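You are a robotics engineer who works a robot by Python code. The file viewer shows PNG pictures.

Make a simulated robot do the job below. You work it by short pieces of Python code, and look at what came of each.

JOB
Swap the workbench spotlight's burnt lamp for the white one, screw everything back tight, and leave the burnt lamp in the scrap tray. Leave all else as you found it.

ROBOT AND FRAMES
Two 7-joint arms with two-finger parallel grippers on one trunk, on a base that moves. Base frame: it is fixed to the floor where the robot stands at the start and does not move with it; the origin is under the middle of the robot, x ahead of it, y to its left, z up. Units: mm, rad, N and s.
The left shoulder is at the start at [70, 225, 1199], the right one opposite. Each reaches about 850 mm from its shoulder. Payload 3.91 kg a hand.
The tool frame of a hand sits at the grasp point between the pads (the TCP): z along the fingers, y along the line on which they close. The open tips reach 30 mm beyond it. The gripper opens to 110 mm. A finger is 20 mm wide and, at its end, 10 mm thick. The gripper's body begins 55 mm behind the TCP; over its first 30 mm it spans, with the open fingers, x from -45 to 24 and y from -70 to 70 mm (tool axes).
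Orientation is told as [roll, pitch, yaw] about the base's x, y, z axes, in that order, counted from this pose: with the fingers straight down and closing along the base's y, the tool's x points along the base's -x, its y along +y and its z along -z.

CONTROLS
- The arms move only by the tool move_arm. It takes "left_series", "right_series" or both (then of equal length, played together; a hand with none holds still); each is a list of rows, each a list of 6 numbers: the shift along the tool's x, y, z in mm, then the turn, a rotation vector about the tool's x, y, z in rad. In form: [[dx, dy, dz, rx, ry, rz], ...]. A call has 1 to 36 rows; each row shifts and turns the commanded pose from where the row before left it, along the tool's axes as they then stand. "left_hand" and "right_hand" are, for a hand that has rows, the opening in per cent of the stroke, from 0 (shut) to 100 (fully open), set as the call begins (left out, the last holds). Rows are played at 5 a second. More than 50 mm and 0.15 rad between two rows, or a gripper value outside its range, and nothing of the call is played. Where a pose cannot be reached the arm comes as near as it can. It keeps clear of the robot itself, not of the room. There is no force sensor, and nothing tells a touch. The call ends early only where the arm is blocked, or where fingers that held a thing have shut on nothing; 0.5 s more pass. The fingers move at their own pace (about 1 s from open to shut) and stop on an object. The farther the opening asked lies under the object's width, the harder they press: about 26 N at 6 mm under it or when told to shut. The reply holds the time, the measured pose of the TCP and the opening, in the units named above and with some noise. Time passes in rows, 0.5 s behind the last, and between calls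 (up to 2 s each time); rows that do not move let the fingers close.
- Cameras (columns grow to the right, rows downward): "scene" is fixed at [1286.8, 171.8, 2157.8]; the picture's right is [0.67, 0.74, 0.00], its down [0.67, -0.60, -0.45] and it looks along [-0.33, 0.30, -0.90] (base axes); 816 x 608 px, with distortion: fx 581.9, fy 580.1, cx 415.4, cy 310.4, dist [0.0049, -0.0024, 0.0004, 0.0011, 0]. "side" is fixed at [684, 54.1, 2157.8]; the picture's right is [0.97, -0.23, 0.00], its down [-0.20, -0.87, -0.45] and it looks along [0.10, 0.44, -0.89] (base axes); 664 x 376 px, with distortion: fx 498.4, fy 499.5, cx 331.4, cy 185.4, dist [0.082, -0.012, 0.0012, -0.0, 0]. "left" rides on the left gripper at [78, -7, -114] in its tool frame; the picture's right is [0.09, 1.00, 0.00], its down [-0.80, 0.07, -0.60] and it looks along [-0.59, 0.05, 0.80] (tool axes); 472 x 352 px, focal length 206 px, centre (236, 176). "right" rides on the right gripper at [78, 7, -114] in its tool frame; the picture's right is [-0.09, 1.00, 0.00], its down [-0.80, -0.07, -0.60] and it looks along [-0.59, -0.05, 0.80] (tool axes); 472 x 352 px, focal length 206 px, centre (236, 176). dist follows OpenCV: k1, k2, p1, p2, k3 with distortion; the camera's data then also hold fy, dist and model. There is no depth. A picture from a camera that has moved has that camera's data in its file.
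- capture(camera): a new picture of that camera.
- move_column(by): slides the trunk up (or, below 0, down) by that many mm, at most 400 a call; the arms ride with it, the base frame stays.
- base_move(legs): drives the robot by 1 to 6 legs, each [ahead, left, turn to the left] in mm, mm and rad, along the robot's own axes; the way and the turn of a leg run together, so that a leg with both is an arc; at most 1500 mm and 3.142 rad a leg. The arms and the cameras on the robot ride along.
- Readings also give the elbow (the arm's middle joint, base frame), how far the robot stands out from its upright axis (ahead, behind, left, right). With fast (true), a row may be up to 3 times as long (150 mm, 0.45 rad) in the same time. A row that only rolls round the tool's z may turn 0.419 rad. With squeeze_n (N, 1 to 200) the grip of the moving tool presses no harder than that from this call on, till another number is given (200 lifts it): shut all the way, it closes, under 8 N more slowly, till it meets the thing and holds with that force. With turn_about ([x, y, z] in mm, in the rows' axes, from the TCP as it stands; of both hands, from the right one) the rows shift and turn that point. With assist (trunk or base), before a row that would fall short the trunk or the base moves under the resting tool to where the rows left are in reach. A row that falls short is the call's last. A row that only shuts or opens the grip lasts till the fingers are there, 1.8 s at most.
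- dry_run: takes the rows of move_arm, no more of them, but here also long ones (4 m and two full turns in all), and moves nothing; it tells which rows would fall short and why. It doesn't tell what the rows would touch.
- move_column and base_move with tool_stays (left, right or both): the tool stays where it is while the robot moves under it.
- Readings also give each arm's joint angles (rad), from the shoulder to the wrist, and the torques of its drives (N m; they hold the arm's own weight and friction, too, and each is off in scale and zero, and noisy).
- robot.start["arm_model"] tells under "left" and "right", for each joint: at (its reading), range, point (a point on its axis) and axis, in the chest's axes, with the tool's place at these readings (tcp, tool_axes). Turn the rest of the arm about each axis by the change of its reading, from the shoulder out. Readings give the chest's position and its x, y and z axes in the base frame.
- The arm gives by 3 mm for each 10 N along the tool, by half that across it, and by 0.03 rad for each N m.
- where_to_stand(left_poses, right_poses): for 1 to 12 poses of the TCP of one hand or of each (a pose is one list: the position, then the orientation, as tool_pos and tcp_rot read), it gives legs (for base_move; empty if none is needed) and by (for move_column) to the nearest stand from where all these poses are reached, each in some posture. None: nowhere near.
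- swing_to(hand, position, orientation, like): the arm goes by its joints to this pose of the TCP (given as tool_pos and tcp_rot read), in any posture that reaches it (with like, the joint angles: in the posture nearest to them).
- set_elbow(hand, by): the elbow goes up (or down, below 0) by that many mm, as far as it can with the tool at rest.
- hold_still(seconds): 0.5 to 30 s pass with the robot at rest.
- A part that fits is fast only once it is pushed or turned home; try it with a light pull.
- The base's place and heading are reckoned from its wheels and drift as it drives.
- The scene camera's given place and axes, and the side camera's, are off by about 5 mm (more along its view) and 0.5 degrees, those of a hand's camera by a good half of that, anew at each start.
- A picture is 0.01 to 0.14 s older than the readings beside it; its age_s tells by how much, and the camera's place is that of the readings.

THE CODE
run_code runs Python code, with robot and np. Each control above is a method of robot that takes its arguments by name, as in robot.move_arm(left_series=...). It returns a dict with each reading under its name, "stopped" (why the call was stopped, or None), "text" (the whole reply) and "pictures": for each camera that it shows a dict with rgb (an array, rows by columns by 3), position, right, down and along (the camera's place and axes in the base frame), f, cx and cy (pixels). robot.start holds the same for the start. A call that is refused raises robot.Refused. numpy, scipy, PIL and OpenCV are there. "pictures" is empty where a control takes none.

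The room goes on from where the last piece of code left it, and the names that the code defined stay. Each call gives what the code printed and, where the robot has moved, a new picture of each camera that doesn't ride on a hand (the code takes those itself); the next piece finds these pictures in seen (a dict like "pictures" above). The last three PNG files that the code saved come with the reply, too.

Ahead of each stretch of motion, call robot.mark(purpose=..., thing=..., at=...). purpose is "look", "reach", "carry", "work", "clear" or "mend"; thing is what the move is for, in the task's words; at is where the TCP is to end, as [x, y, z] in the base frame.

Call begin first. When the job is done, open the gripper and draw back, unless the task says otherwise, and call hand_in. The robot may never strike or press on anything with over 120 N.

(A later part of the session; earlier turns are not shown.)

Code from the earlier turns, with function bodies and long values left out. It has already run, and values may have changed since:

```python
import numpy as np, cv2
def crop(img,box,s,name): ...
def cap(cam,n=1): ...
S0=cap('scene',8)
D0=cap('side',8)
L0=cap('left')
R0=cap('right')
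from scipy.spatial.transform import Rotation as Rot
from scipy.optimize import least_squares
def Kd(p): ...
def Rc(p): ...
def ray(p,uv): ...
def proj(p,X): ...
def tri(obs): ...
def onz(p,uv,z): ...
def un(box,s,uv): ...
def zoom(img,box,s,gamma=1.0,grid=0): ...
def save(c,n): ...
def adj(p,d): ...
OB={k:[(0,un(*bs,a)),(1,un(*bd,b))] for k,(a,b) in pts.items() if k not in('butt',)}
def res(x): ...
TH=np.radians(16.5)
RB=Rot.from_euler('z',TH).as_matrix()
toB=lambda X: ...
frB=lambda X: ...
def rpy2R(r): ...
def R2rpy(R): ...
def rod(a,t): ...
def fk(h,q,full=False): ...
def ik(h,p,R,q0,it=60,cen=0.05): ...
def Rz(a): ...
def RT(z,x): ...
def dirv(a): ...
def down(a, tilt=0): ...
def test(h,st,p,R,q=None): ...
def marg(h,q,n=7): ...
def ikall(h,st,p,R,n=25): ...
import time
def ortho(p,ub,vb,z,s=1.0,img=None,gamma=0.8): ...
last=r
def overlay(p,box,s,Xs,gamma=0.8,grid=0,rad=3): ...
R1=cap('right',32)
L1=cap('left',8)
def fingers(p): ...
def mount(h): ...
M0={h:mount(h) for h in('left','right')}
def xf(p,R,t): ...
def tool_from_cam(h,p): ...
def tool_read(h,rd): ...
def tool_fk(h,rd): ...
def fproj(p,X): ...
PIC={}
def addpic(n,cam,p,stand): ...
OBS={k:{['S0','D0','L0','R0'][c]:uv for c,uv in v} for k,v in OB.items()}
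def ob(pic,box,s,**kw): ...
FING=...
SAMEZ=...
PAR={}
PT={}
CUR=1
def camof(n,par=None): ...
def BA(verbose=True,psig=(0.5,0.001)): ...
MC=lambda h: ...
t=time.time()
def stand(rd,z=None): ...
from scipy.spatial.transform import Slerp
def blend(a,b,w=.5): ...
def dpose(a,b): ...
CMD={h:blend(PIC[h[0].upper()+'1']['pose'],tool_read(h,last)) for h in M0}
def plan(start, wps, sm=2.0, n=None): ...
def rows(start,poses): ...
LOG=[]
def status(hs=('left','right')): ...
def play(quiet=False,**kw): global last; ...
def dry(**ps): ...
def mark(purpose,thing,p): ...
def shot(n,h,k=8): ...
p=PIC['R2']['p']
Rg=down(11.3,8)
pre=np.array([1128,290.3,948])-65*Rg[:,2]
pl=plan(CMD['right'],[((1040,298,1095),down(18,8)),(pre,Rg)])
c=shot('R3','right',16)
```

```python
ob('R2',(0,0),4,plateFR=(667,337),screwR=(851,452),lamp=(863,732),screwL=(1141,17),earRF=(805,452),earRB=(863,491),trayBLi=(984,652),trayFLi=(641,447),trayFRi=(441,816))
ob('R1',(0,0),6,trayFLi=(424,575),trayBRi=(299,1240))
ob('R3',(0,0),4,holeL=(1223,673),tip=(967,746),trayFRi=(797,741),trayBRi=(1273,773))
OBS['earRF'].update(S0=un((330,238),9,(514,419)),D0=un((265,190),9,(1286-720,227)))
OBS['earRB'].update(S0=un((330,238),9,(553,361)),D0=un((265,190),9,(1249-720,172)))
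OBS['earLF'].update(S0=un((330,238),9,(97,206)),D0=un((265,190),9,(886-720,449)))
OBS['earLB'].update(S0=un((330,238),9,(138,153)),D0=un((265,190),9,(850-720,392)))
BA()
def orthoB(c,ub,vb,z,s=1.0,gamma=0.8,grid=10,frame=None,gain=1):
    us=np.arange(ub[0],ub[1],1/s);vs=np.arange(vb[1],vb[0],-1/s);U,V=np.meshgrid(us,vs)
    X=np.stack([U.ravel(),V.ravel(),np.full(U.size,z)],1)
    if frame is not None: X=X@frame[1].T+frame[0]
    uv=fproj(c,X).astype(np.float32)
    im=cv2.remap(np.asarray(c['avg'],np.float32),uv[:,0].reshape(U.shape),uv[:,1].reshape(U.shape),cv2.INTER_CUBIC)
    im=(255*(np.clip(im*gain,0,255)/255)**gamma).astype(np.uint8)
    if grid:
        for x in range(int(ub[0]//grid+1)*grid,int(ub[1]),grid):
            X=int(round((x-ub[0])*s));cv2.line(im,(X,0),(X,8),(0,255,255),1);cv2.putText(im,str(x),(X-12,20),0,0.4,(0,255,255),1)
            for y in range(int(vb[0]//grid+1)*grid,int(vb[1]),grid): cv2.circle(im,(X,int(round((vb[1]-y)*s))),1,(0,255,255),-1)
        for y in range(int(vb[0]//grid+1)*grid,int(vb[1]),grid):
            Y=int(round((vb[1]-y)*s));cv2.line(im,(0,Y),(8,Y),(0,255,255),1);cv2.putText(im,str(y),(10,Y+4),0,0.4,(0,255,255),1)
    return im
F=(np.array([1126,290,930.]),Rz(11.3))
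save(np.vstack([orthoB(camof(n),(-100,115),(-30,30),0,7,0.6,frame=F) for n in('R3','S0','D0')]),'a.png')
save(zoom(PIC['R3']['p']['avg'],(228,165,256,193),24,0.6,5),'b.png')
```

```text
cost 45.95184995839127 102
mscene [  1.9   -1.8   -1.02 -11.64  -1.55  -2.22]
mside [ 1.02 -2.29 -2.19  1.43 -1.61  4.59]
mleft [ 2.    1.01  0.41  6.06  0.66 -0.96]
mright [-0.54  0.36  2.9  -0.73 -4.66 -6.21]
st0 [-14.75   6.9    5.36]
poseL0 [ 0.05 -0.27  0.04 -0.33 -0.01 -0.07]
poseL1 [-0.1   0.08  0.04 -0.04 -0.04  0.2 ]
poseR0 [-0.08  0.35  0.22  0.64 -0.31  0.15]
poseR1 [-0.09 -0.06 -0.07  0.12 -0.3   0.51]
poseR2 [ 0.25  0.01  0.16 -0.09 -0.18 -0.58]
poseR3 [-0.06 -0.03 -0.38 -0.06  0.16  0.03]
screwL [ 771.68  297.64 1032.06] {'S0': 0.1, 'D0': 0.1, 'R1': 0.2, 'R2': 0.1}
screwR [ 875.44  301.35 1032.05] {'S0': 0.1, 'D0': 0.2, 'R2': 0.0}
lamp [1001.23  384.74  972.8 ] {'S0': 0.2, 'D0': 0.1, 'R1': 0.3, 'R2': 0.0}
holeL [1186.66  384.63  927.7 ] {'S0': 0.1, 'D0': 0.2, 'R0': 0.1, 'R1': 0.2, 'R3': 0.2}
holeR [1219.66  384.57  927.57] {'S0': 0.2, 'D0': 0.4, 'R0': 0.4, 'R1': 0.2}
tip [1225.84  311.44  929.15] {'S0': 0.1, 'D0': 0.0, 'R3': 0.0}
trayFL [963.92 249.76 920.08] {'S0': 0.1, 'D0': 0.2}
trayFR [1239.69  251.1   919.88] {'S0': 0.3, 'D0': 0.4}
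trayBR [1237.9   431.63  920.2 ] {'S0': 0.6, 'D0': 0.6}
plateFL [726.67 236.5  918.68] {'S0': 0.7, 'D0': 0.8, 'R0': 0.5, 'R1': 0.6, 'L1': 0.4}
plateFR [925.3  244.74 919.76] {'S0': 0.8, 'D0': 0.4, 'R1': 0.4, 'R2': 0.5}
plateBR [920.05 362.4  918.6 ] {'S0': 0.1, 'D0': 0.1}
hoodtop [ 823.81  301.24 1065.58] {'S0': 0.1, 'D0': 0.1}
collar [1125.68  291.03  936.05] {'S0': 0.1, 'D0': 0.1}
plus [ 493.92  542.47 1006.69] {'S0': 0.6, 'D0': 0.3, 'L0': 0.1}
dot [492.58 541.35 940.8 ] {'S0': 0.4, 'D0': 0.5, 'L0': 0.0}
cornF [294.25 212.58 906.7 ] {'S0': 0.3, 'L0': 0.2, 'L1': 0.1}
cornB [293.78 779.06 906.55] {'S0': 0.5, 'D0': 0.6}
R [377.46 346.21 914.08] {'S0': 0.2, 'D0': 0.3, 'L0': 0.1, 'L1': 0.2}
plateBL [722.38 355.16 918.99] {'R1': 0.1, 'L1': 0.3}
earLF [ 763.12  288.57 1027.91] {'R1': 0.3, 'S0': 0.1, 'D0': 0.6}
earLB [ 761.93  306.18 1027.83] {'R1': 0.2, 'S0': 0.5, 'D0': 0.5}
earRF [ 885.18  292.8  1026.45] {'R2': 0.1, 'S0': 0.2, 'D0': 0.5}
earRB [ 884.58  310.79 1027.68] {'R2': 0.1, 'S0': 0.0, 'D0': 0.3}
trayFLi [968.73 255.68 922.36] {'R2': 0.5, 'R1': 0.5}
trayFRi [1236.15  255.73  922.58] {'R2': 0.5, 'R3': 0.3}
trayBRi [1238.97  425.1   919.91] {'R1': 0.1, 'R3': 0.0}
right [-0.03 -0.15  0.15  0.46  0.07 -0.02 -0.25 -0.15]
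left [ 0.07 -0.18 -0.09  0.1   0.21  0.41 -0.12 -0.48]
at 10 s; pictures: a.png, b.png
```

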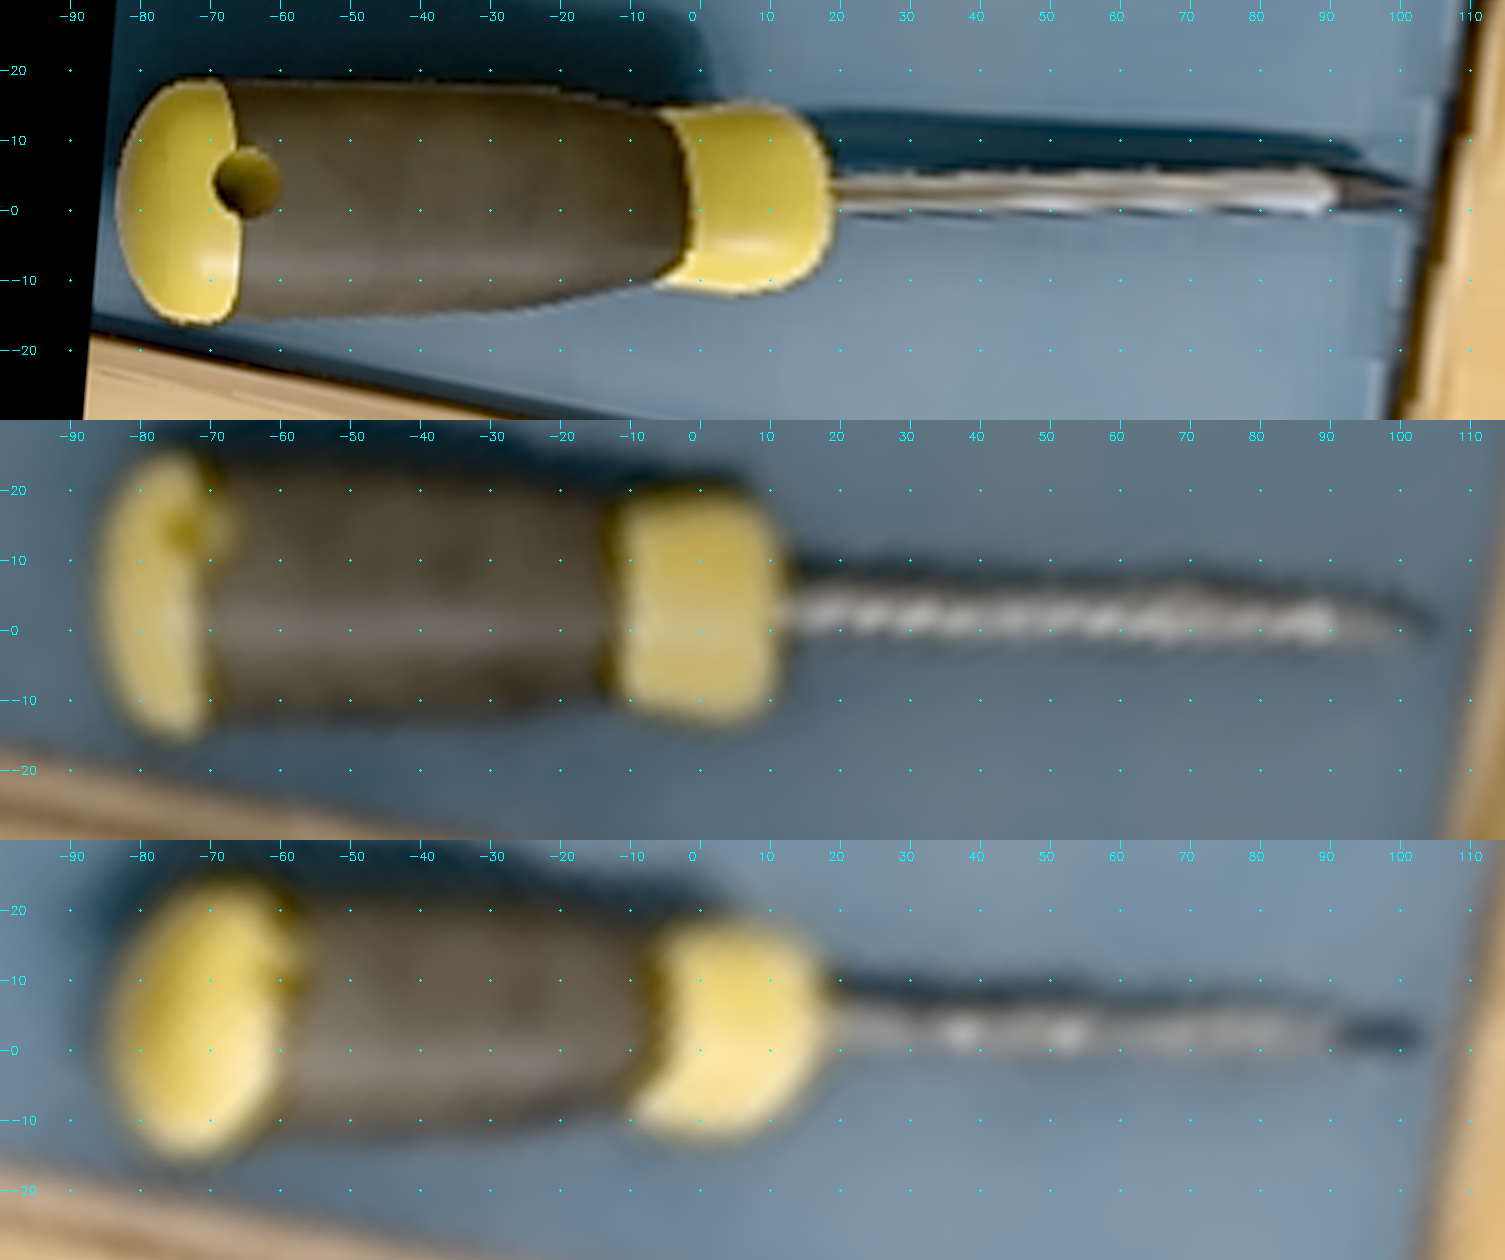

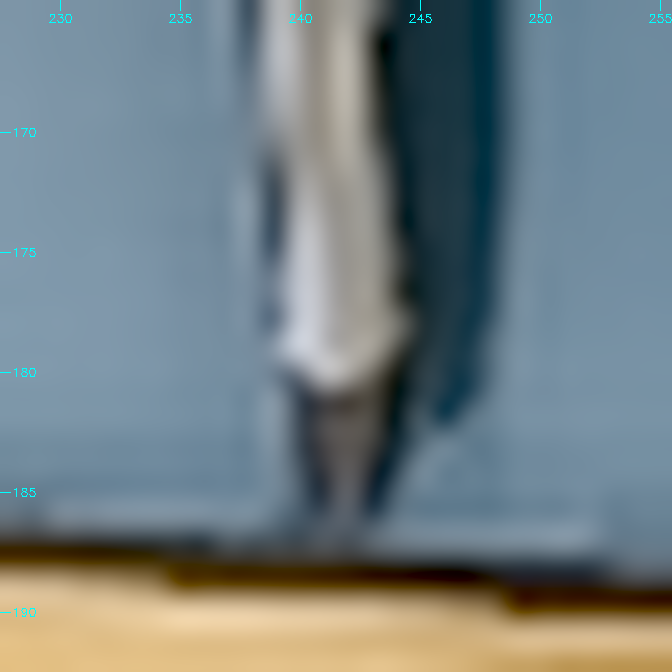

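```python
Rg=down(11.5,8);A=np.array([1128.6,292.2,931]);SDG=(A-19.5*Rg[:,2],Rg)
mark('reach','screwdriver',SDG[0])
play(right=plan(CMD['right'],[(SDG[0],Rg,20)]),right_gap=40)
c=shot('R4','right',4)
play(right=[CMD['right']],right_gap=0)
c2=shot('R5','right',8)
save(np.hstack([zoom(c['avg'],(120,0,350,220),4,0.7),zoom(c2['avg'],(120,0,350,220),4,0.7)]),'a.png')
st=stand(last)
for az in (120,135,150):
    print(az,test('right',st,(750,330,1175),down(az+180,-82),last['right_joint angles']))
for tl in (-90,-75,-60):
    for v in (230,295):
        print(tl,v,[(q,el) for q,el in ikall('right',st,(824,v,985),down(272,tl),10)])
for az in (0,60,120,180,240,300):
    print(az,test('left',st,(735,345,1230),down(az),[2.3,0.2,-2,1.6,-1.1,0.8,(100-az)/57.3]))
```

```text
!! None ["right joints allow a turn about the tool's z of: [5.934, 0.0]"]
right cmd [1125.94  291.66  950.31] read-cmd [ 0.07  1.09  3.99  4.55 -2.52 -2.13] gap 39.9 
   q [ 2.17  0.81 -2.38  1.67 -1.21  0.22 -2.91] tau [ 9.34 -3.06  3.68 -3.4   0.01 -0.19 -0.11] elbow [1136.   11. 1309.] chest z 1198.1
R4 cam-cmd [-1.57 -0.94  3.23  3.84  0.27 -5.28] read-cmd [ 0.07  1.09  3.99  4.55 -2.52 -2.13]
!! None ["right joints allow a turn about the tool's z of: [5.934, 0.0]"]
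right cmd [1125.94  291.66  950.31] read-cmd [-0.04  0.71  3.99  3.98 -4.68 -2.27] gap 25.8 
   q [ 2.17  0.81 -2.38  1.67 -1.21  0.22 -2.91] tau [ 9.7  -2.87  3.7  -3.34  0.56 -0.42 -0.04] elbow [1133.   14. 1306.] chest z 1198.1
R5 cam-cmd [-1.33 -1.33  3.29  2.04 -1.67 -5.14] read-cmd [-0.04  0.71  3.99  3.98 -4.68 -2.27]
120 (array([ 1.52,  0.96, -1.43,  2.45, -0.3 , -0.6 , -1.4 ]), np.float64(0.0), array([1161.,    1., 1192.]))
135 (array([ 1.48,  1.04, -1.41,  2.35, -0.24, -0.18, -1.52]), np.float64(0.0), array([1168.,  -21., 1186.]))
150 (array([ 1.45,  1.02, -1.38,  2.21, -0.25,  0.2 , -1.6 ]), np.float64(0.0), array([1167.,  -17., 1181.]))
-90 230 []
-90 295 [(array([ 0.39,  0.81, -1.51,  2.3 ,  1.1 , -0.37, -2.9 ]), array([1097.,  -84.,  993.])), (array([-0.67, -0.06, -0.35,  2.34, -0.12, -0.18,  2.9 ]), array([ 799., -252.,  952.]))]
-75 230 []
-75 295 [(array([ 0.71,  0.83, -1.71,  2.4 ,  1.13, -0.81, -2.83]), array([1120.,  -36., 1032.])), (array([ 1.97,  0.2 , -2.34,  2.4 , -1.12, -1.48,  0.31]), array([1013.,  149., 1301.]))]
-60 230 []
-60 295 [(array([-0.38, -0.07, -0.65,  2.46,  0.64, -0.99,  2.44]), array([ 814., -176.,  914.])), (array([ 1.49,  0.88, -1.83,  2.46, -0.5 , -1.15, -1.05]), array([1152.,   23., 1176.])), (array([ 0.85,  0.97, -1.39,  2.47, -0.04, -1.18, -1.83]), array([1147.,  -41., 1078.])), (array([-1.15,  2.57,  0.93,  2.45, -0.69, -1.08, -0.42]), array([1099.,   81., 1293.]))]
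0 (array([ 2.71,  0.15, -2.19,  1.55, -1.3 ,  1.13,  1.51]), np.float64(0.0), array([ 469.,  185., 1467.]))
60 (array([ 2.68,  0.17, -2.14,  1.53, -1.38,  1.09,  2.52]), np.float64(0.0), array([ 469.,  194., 1462.]))
120 (array([ 2.79,  0.13, -2.29,  1.6 , -1.12,  1.19, -2.57]), np.float64(0.0), array([ 470.,  165., 1476.]))
180 (array([ 2.72,  0.15, -2.21,  1.56, -1.28,  1.13, -1.62]), np.float64(0.0), array([ 469.,  182., 1468.]))
240 (array([ 2.72,  0.15, -2.2 ,  1.56, -1.29,  1.13, -0.58]), np.float64(0.0), array([ 469.,  184., 1467.]))
300 (array([ 2.97, -0.4 , -2.57,  1.66,  1.47,  1.27, -3.  ]), np.float64(298.1), array([ 594.,   66., 1464.]))
at 13 s; pictures: scene, side, a.png
```

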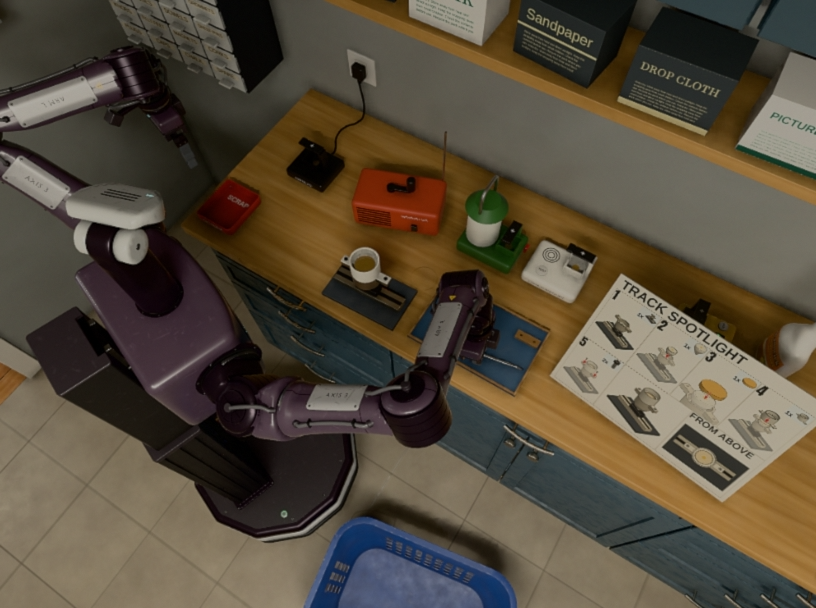

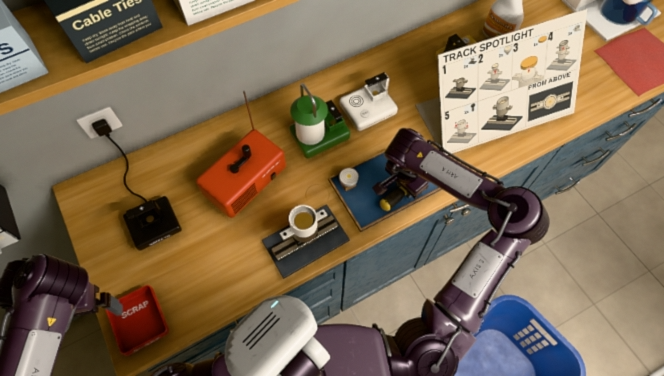

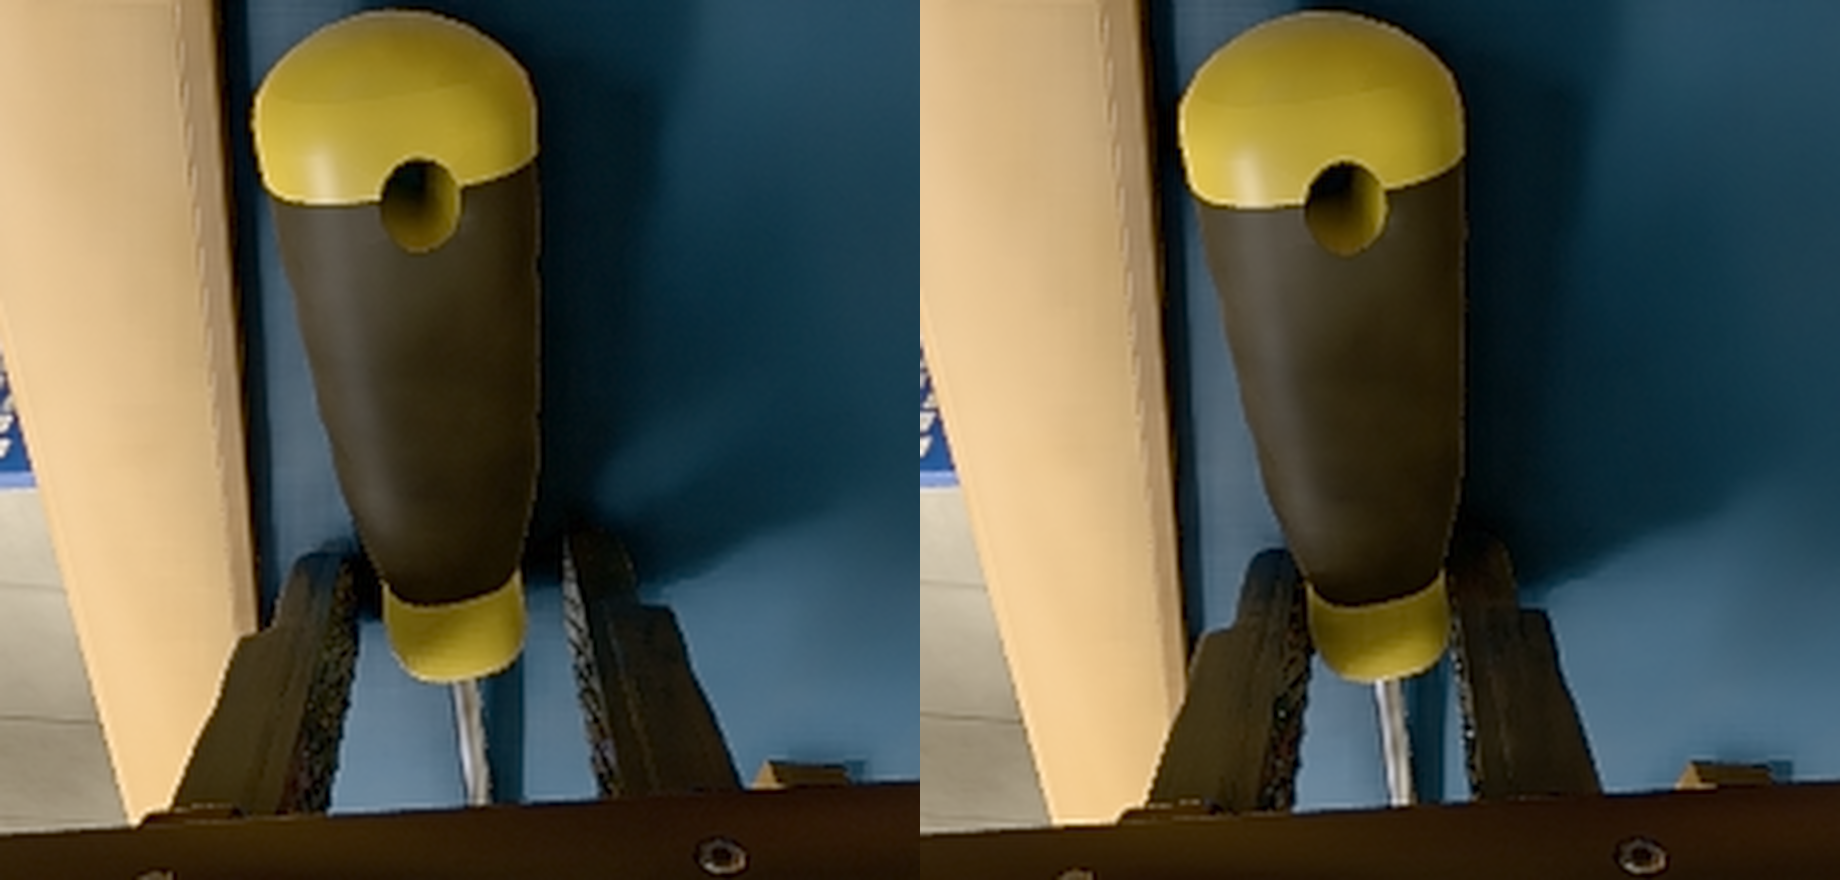

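```python
mark('carry','screwdriver',(760,335,1175))
play(right=plan(CMD['right'],[(CMD['right'][0]+[0,0,20],None,15),(CMD['right'][0]+[-6,0,45],down(8,6),25)]))
c=shot('R6','right',8)
save(np.hstack([zoom(c2['avg'],(120,0,350,220),4,0.7),zoom(c['avg'],(120,0,350,220),4,0.7)]),'a.png')
for zc in (1200,1300,1360):
  st=stand(last,zc)
  for az in (100,112):
    for tl in (-90,-75):
      for back in (70,10):
        R=down(az+180,tl);p=np.array([824,300,985])-back*dirv(az)
        print(zc,az,tl,back,*test('right',st,p,R,[0.8,0.9,-1.4,2.3,0,-0.8,-1.8]))
  print('L',*test('left',st,(875,301,1186),down(0),[2.3,0.2,-2,1.6,-1.1,0.8,1.5]),*test('left',st,(772,298,1186),down(0),[2.3,0.2,-2,1.6,-1.1,0.8,1.5]))
```

```text
!! None ["right joints allow a turn about the tool's z of: [5.934, -0.175]"]
right cmd [1119.94  291.66  995.31] read-cmd [-1.07 -1.9   0.69  4.55  3.39  0.91] gap 25.8 
   q [ 2.24  0.82 -2.34  1.67 -1.3   0.31 -2.88] tau [11.49 -3.8   5.06 -4.98 -0.06 -0.39 -0.12] elbow [1130.    3. 1319.] chest z 1197.3
R6 cam-cmd [-2.71 -0.7  -0.48  5.32  2.8   1.62] read-cmd [-1.07 -1.9   0.69  4.55  3.39  0.91]
1200 100 -90 70 [ 0.21  1.1  -1.48  2.45  0.97 -0.13 -2.82] 0.0 [1133. -150. 1049.]
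1200 100 -90 10 [ 0.47  0.96 -1.55  2.32  0.93 -0.3  -2.71] 0.0 [1127.  -94. 1031.]
1200 100 -75 70 [ 0.4   1.17 -1.56  2.51  0.87 -0.52 -2.75] 39.7 [1150. -135. 1075.]
1200 100 -75 10 [ 0.68  1.03 -1.61  2.44  0.74 -0.69 -2.55] 0.0 [1147.  -76. 1065.]
1200 112 -90 70 [ 0.34  1.31 -1.45  2.43  0.71 -0.   -2.51] 0.0 [1159. -159. 1110.]
1200 112 -90 10 [ 0.55  1.12 -1.5   2.31  0.65 -0.15 -2.46] 0.0 [1151. -109. 1073.]
1200 112 -75 70 [ 0.46  1.43 -1.38  2.51  0.44 -0.31 -2.35] 23.2 [1167. -165. 1145.]
1200 112 -75 10 [ 0.67  1.2  -1.42  2.42  0.31 -0.46 -2.25] 0.0 [1162. -110. 1100.]
L [ 2.55 -0.2  -2.09  1.28 -1.18  1.13  1.78] 0.0 [ 582.  183. 1437.] [ 2.59  0.17 -1.99  1.69 -1.25  0.98  1.79] 0.0 [ 476.  213. 1452.]
1300 100 -90 70 [ 0.14  0.96 -1.5   2.13  0.99  0.04 -2.7 ] 0.0 [1109. -148. 1113.]
1300 100 -90 10 [ 0.34  0.84 -1.55  2.02  0.95 -0.09 -2.63] 0.0 [1101.  -99. 1097.]
1300 100 -75 70 [ 0.28  1.05 -1.58  2.29  0.89 -0.31 -2.7 ] 0.0 [1130. -136. 1139.]
1300 100 -75 10 [ 0.51  0.92 -1.64  2.17  0.82 -0.45 -2.57] 0.0 [1124.  -82. 1127.]
1300 112 -90 70 [ 0.28  1.12 -1.53  2.11  0.79  0.16 -2.51] 0.0 [1139. -143. 1156.]
1300 112 -90 10 [ 0.45  0.97 -1.57  2.01  0.75  0.04 -2.47] 0.0 [1127.  -98. 1131.]
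1300 112 -75 70 [ 0.37  1.23 -1.51  2.27  0.58 -0.15 -2.48] 0.0 [1154. -146. 1188.]
1300 112 -75 10 [ 0.55  1.06 -1.56  2.17  0.51 -0.27 -2.41] 0.0 [1144.  -98. 1159.]
L [ 2.29 -0.12 -1.98  1.42 -1.19  0.78  1.88] 0.0 [ 580.  245. 1491.] [ 2.34  0.23 -1.94  1.83 -1.2   0.68  1.93] 0.0 [ 479.  270. 1503.]
1360 100 -90 70 [ 0.11  0.86 -1.49  1.9   1.    0.14 -2.62] 0.0 [1088. -145. 1149.]
1360 100 -90 10 [ 0.28  0.75 -1.55  1.8   0.97  0.02 -2.56] 0.0 [1079.  -97. 1136.]
1360 100 -75 70 [ 0.25  0.96 -1.6   2.09  0.9  -0.21 -2.63] 0.0 [1115. -130. 1177.]
1360 100 -75 10 [ 0.45  0.84 -1.65  1.98  0.84 -0.33 -2.53] 0.0 [1107.  -81. 1166.]
1360 112 -90 70 [ 0.25  0.99 -1.55  1.89  0.84  0.26 -2.47] 0.0 [1120. -133. 1184.]
1360 112 -90 10 [ 0.4   0.85 -1.6   1.8   0.8   0.15 -2.43] 0.0 [1107.  -90. 1164.]
1360 112 -75 70 [ 0.35  1.11 -1.58  2.08  0.64 -0.05 -2.48] 0.0 [1141. -133. 1217.]
1360 112 -75 10 [ 0.51  0.96 -1.62  1.98  0.59 -0.16 -2.42] 0.0 [1129.  -87. 1194.]
L [ 2.14 -0.11 -1.96  1.45 -1.18  0.62  1.9 ] 0.0 [ 586.  272. 1514.] [ 2.19  0.23 -1.95  1.86 -1.18  0.51  1.96] 0.0 [ 488.  297. 1527.]
at 14 s; pictures: scene, side, a.png
```

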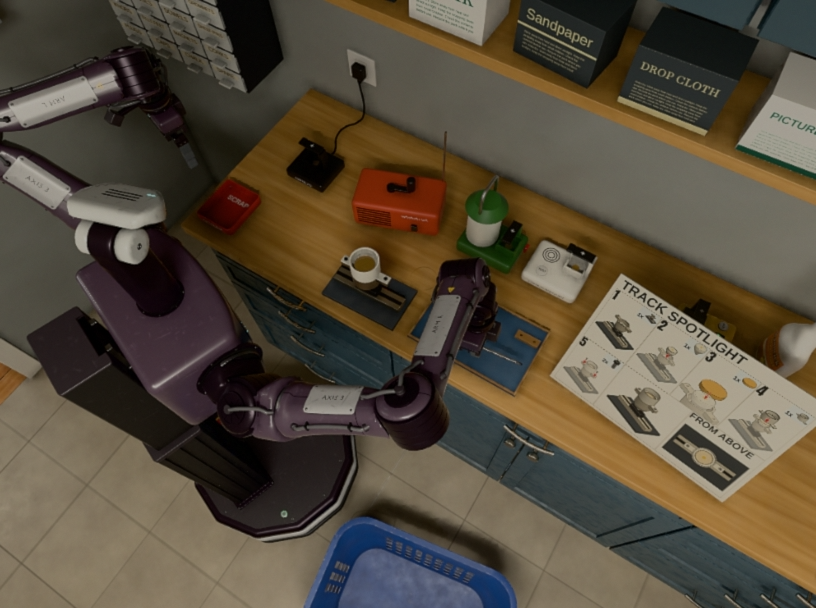

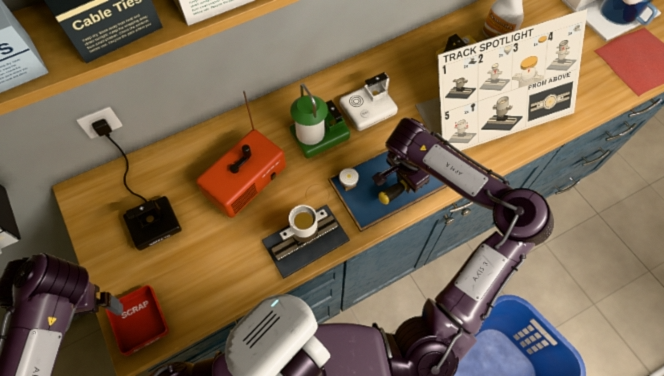

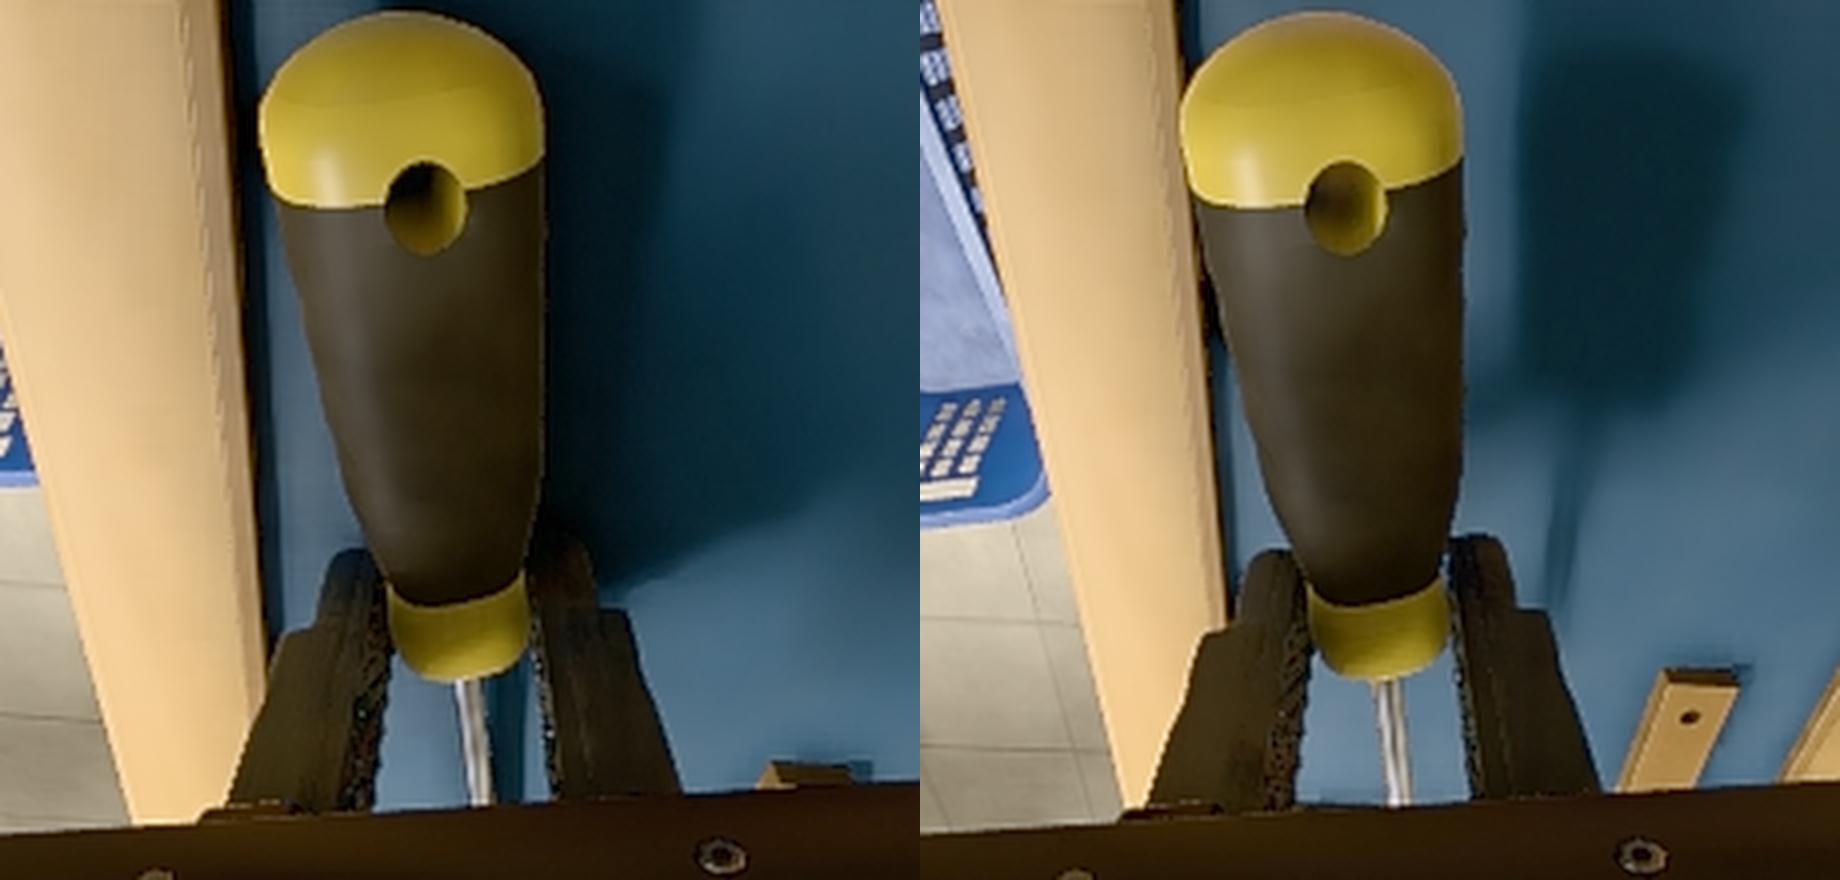

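```python
def sync(hs=('left','right')):
    for h in hs:
        CMD[h]=blend(tool_read(h,last),tool_from_cam(h,robot.capture(camera=h)['pictures'][h]))
last=robot.move_column(by=100);print(last['stopped'])
for h in CMD: CMD[h]=(CMD[h][0]+[0,0,100],CMD[h][1])
status()
RH=down(308,-81.3);AX=np.array([760,320,1195.]);HO_R=(AX-24*RH[:,2],RH)
mid=blend(CMD['right'],HO_R,.45);mid[0][2]=1180
pl=plan(CMD['right'],[mid,HO_R]);d=dry(right=pl)
if 'every row' in d['text']:
    play(right=pl)
    RL=down(218);pL=AX+[0,0,85+30+25]
    q,e,el=test('left',stand(last),pL,RL,[2.3,0.2,-2,1.6,-1.1,0.8,-.8]);print(q,e,el)
```

```text
None
left cmd [ 350.19  284.93 1289.05] read-cmd [ 2.18 -1.64  0.55  1.21  1.03  1.17] gap 110.0 
   q [ 0.56  2.56 -0.14  2.21 -1.46  1.    1.9 ] tau [ 1.44  5.13  5.83 -4.45  0.05  0.04 -0.11] elbow [ 256.   -1. 1520.] chest z 1300.1
right cmd [1119.94  291.66 1095.31] read-cmd [-0.18 -1.02 -1.01  2.58  3.11  0.7 ] gap 25.8 
   q [ 2.23  0.82 -2.34  1.67 -1.3   0.31 -2.88] tau [12.15 -2.89  5.   -4.49 -0.08 -0.47 -0.11] elbow [1131.    3. 1422.] chest z 1300.1
dry 16 every row is in reach
!! None ["right joints allow a turn about the tool's z of: [4.712, -1.222]"]
right cmd [ 774.61  301.31 1198.63] read-cmd [ 0.11 -3.05  0.47 -0.75 -0.59 -1.41] gap 25.8 
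   q [ 1.74  1.16 -2.05  2.49  0.17 -0.31 -1.75] tau [ 7.07  0.48  4.83  1.87  2.76  0.02 -0.11] elbow [1174.  -59. 1312.] chest z 1295.9
[ 2.74  0.09 -2.16  1.54 -1.26  1.17 -0.88] 0.0 [ 484.  172. 1569.]
at 19 s; pictures: scene, side
```

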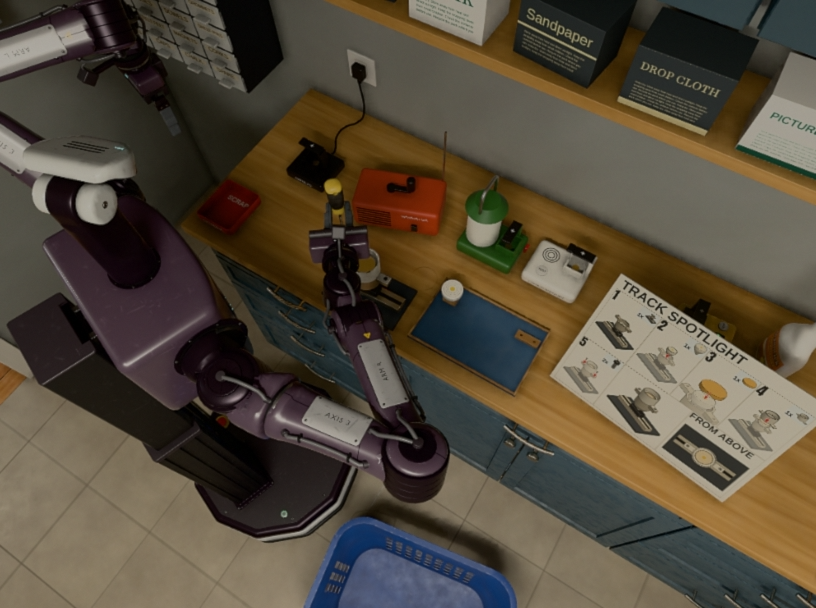

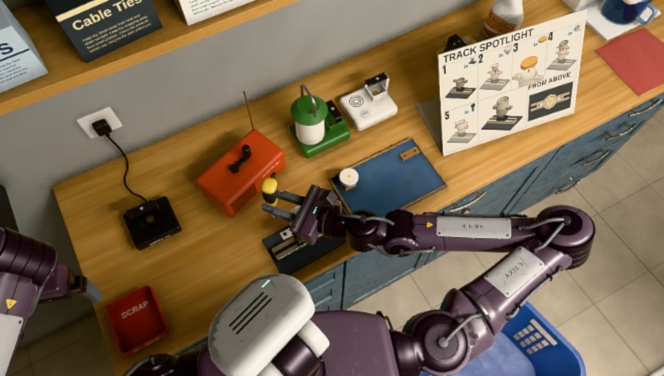

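```python
qa=np.array(last['left_joint angles']);st=stand(last);Rb=Rz(st[2]);o=np.array([st[0],st[1],st[3]])
for s in np.linspace(0,1,11):
    p,R,P,J=fk('left',qa+(q-qa)*s,True);print(round(s,1),(Rb@p+o).round(),(Rb@R)[:,2],(Rb@P[3]+o).round(),(Rb@P[5]+o).round())
for az in (218,38):
    pl=plan(CMD['left'],[(pL,down(az))]);dry(left=pl)
```

```text
0.0 [ 352.  280. 1291.] [-0.  0. -1.] [ 258.   -6. 1520.] [ 352.  279. 1481.]
0.1 [ 361.  298. 1276.] [ 0.34  0.03 -0.94] [ 199.    3. 1453.] [ 296.  292. 1455.]
0.2 [ 391.  321. 1265.] [ 0.61 -0.   -0.79] [ 165.   38. 1385.] [ 276.  321. 1416.]
0.3 [ 441.  343. 1264.] [ 0.76 -0.11 -0.64] [ 157.   95. 1333.] [ 296.  364. 1385.]
0.4 [ 504.  355. 1274.] [ 0.81 -0.26 -0.53] [ 174.  162. 1307.] [ 351.  405. 1374.]
0.5 [ 573.  354. 1291.] [ 0.76 -0.42 -0.5 ] [ 210.  226. 1312.] [ 429.  432. 1386.]
0.6 [ 639.  338. 1308.] [ 0.65 -0.52 -0.56] [ 260.  274. 1348.] [ 516.  437. 1414.]
0.7 [ 694.  317. 1316.] [ 0.49 -0.54 -0.68] [ 316.  294. 1404.] [ 600.  419. 1446.]
0.8 [ 733.  301. 1317.] [ 0.33 -0.45 -0.83] [ 375.  283. 1469.] [ 671.  387. 1475.]
0.9 [ 755.  302. 1319.] [ 0.16 -0.27 -0.95] [ 431.  239. 1528.] [ 724.  352. 1499.]
1.0 [ 760.  320. 1335.] [-0. -0. -1.] [ 484.  172. 1569.] [ 760.  320. 1525.]
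dry 22 left hand would fall short: row 7, 8, 9, 10, 11, 12, 13, 14, 15, 16, 17, 18, 19, 20, 21, 22 (row 7: joint 5, 7 at its end (1 is at the shoulder); short by 14.0 mm and 0.087 rad; another posture of the arm reaches the last pose; with assist the robot looks for a place from which the rows are in reach)
dry 12 left hand would fall short: row 8, 9, 10, 11, 12 (row 8: joint 2, 5 at its end (1 is at the shoulder); short by 27.0 mm and 0.035 rad; another posture of the arm reaches the last pose; with assist the robot looks for a place from which the rows are in reach)
at 19 s; pictures: scene, side
```

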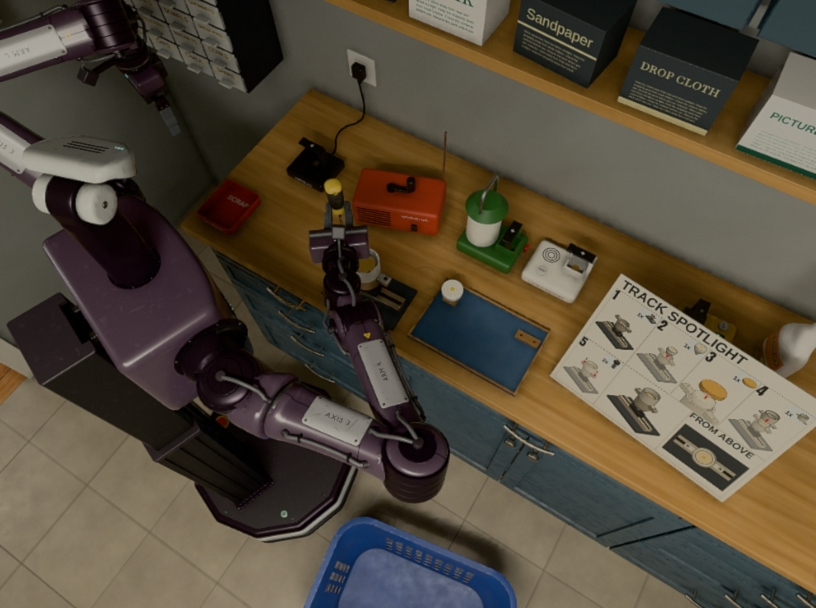

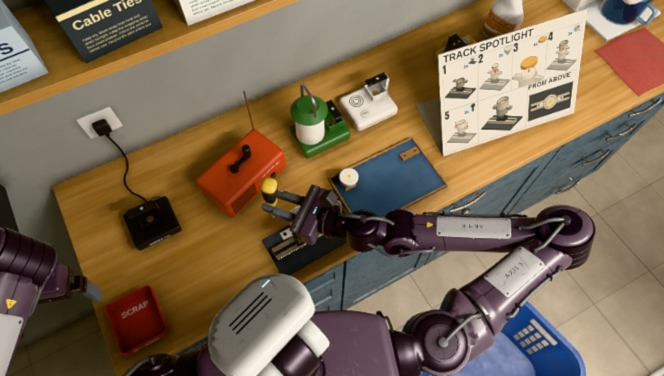

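```python
p1=np.array([655,335,1350.]);R1_=down(205)
q,e,el=test('left',stand(last),p1,R1_,[2.3,0.2,-2,1.6,-1.1,0.8,-.8]);print(q,e,el)
mark('reach','screwdriver handle',AX+[0,0,55])
last=robot.swing_to(hand='left',position=[float(x) for x in frB(p1)],orientation=[float(x) for x in R2rpy(RB@R1_)],like=[float(x) for x in q])
print(last['stopped'],last['clock'],last['text'].split('\n')[-1]);CMD['left']=(p1,R1_);status()
c=shot('L2','left',8)
save(overlay(c,(0,0,472,230),4,list(PT.values())+[AX+[0,0,85]],grid=20),'a.png')
```

```text
[ 2.87  0.33 -2.26  1.72 -1.4   1.15 -1.34] 0.0 [ 404.  160. 1572.]
Traceback (most recent call last):
  File "code22", line 5, in <module>
    last=robot.swing_to(hand='left',position=[float(x) for x in frB(p1)],orientation=[float(x) for x in R2rpy(RB@R1_)],like=[float(x) for x in q])
Refused: it found no way there; nothing moved
at 19 s; pictures: scene, side
```

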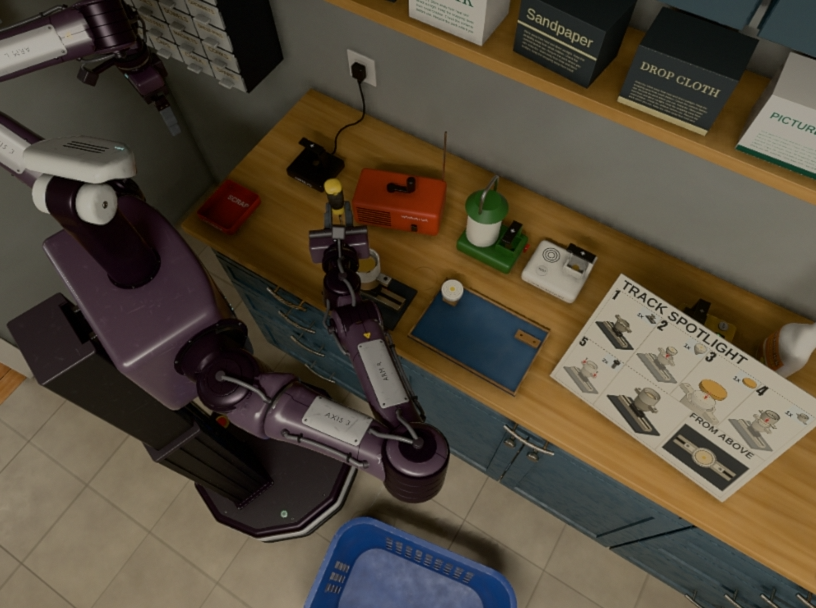

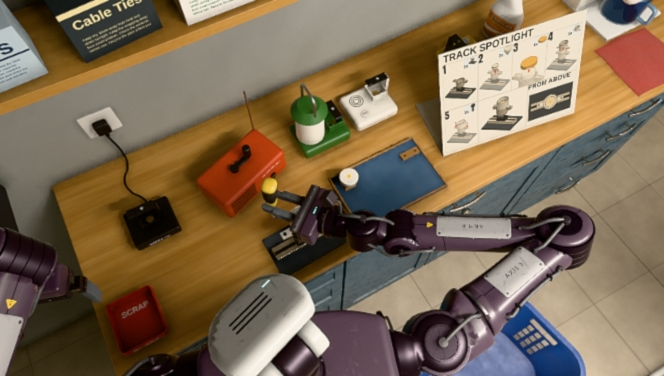

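```python
done=False
for p1,R1_ in [((650,340,1335),Rot.from_rotvec(np.radians(25)*dirv(-135)).as_matrix()@down(225)),((650,340,1310),down(218)),((620,345,1320),Rot.from_rotvec(np.radians(45)*dirv(-135)).as_matrix()@down(260)),((660,380,1330),down(300))]:
    p1=np.array(p1,float)
    q,e,el=test('left',stand(last),p1,R1_,[2.2,0.6,-1.7,1.7,-1.2,0.9,-.5]);print(q,e,el)
    if e>1: continue
    print([(Rb@fk('left',qa+(q-qa)*s)[0]+o).round() for s in(.2,.4,.6,.8)])
    try:
        last=robot.swing_to(hand='left',position=[float(x) for x in frB(p1)],orientation=[float(x) for x in R2rpy(RB@R1_)],like=[float(x) for x in q]);done=True;break
    except robot.Refused as ex: print(ex)
if done:
    print(last['stopped'],last['clock'],last['text'].split('\n')[-1]);CMD['left']=(p1,R1_);status()
    c=shot('L2','left',8)
    save(overlay(c,(0,0,472,230),4,list(PT.values())+[AX+[0,0,85]],grid=20),'a.png')
```

```text
[ 2.66  0.64 -2.15  1.72 -1.33  1.22 -0.94] 0.0 [ 336.  220. 1514.]
[array([ 371.,  304., 1265.]), array([ 449.,  335., 1260.]), array([ 549.,  343., 1284.]), array([ 626.,  331., 1308.])]
None 25.1 chest axes: [[0.0456, 0.999, -0.0033], [-0.999, 0.0456, 0.0002], [0.0003, 0.0033, 1.0]]
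left cmd [ 650.  340. 1335.] read-cmd [0.05 0.39 0.5  1.65 1.65 1.22] gap 110.0 
   q [ 2.67  0.66 -2.14  1.74 -1.32  1.21 -0.91] tau [ 8.55 -1.79  7.7  -3.86  0.42  0.27 -0.06] elbow [ 328.  218. 1516.] chest z 1298.3
right cmd [ 774.61  301.31 1198.63] read-cmd [ 0.53 -3.39  0.67  3.04  1.06 -0.33] gap 25.8 
   q [ 1.74  1.16 -2.06  2.49  0.17 -0.31 -1.76] tau [ 7.39  0.71  4.68  2.35  2.63 -0.08 -0.1 ] elbow [1174.  -59. 1314.] chest z 1298.3
L2 cam-cmd [ 1.61  0.2  -0.33  1.27  1.96  1.1 ] read-cmd [0.05 0.39 0.5  1.65 1.65 1.22]
at 25 s; pictures: scene, side, a.png
```

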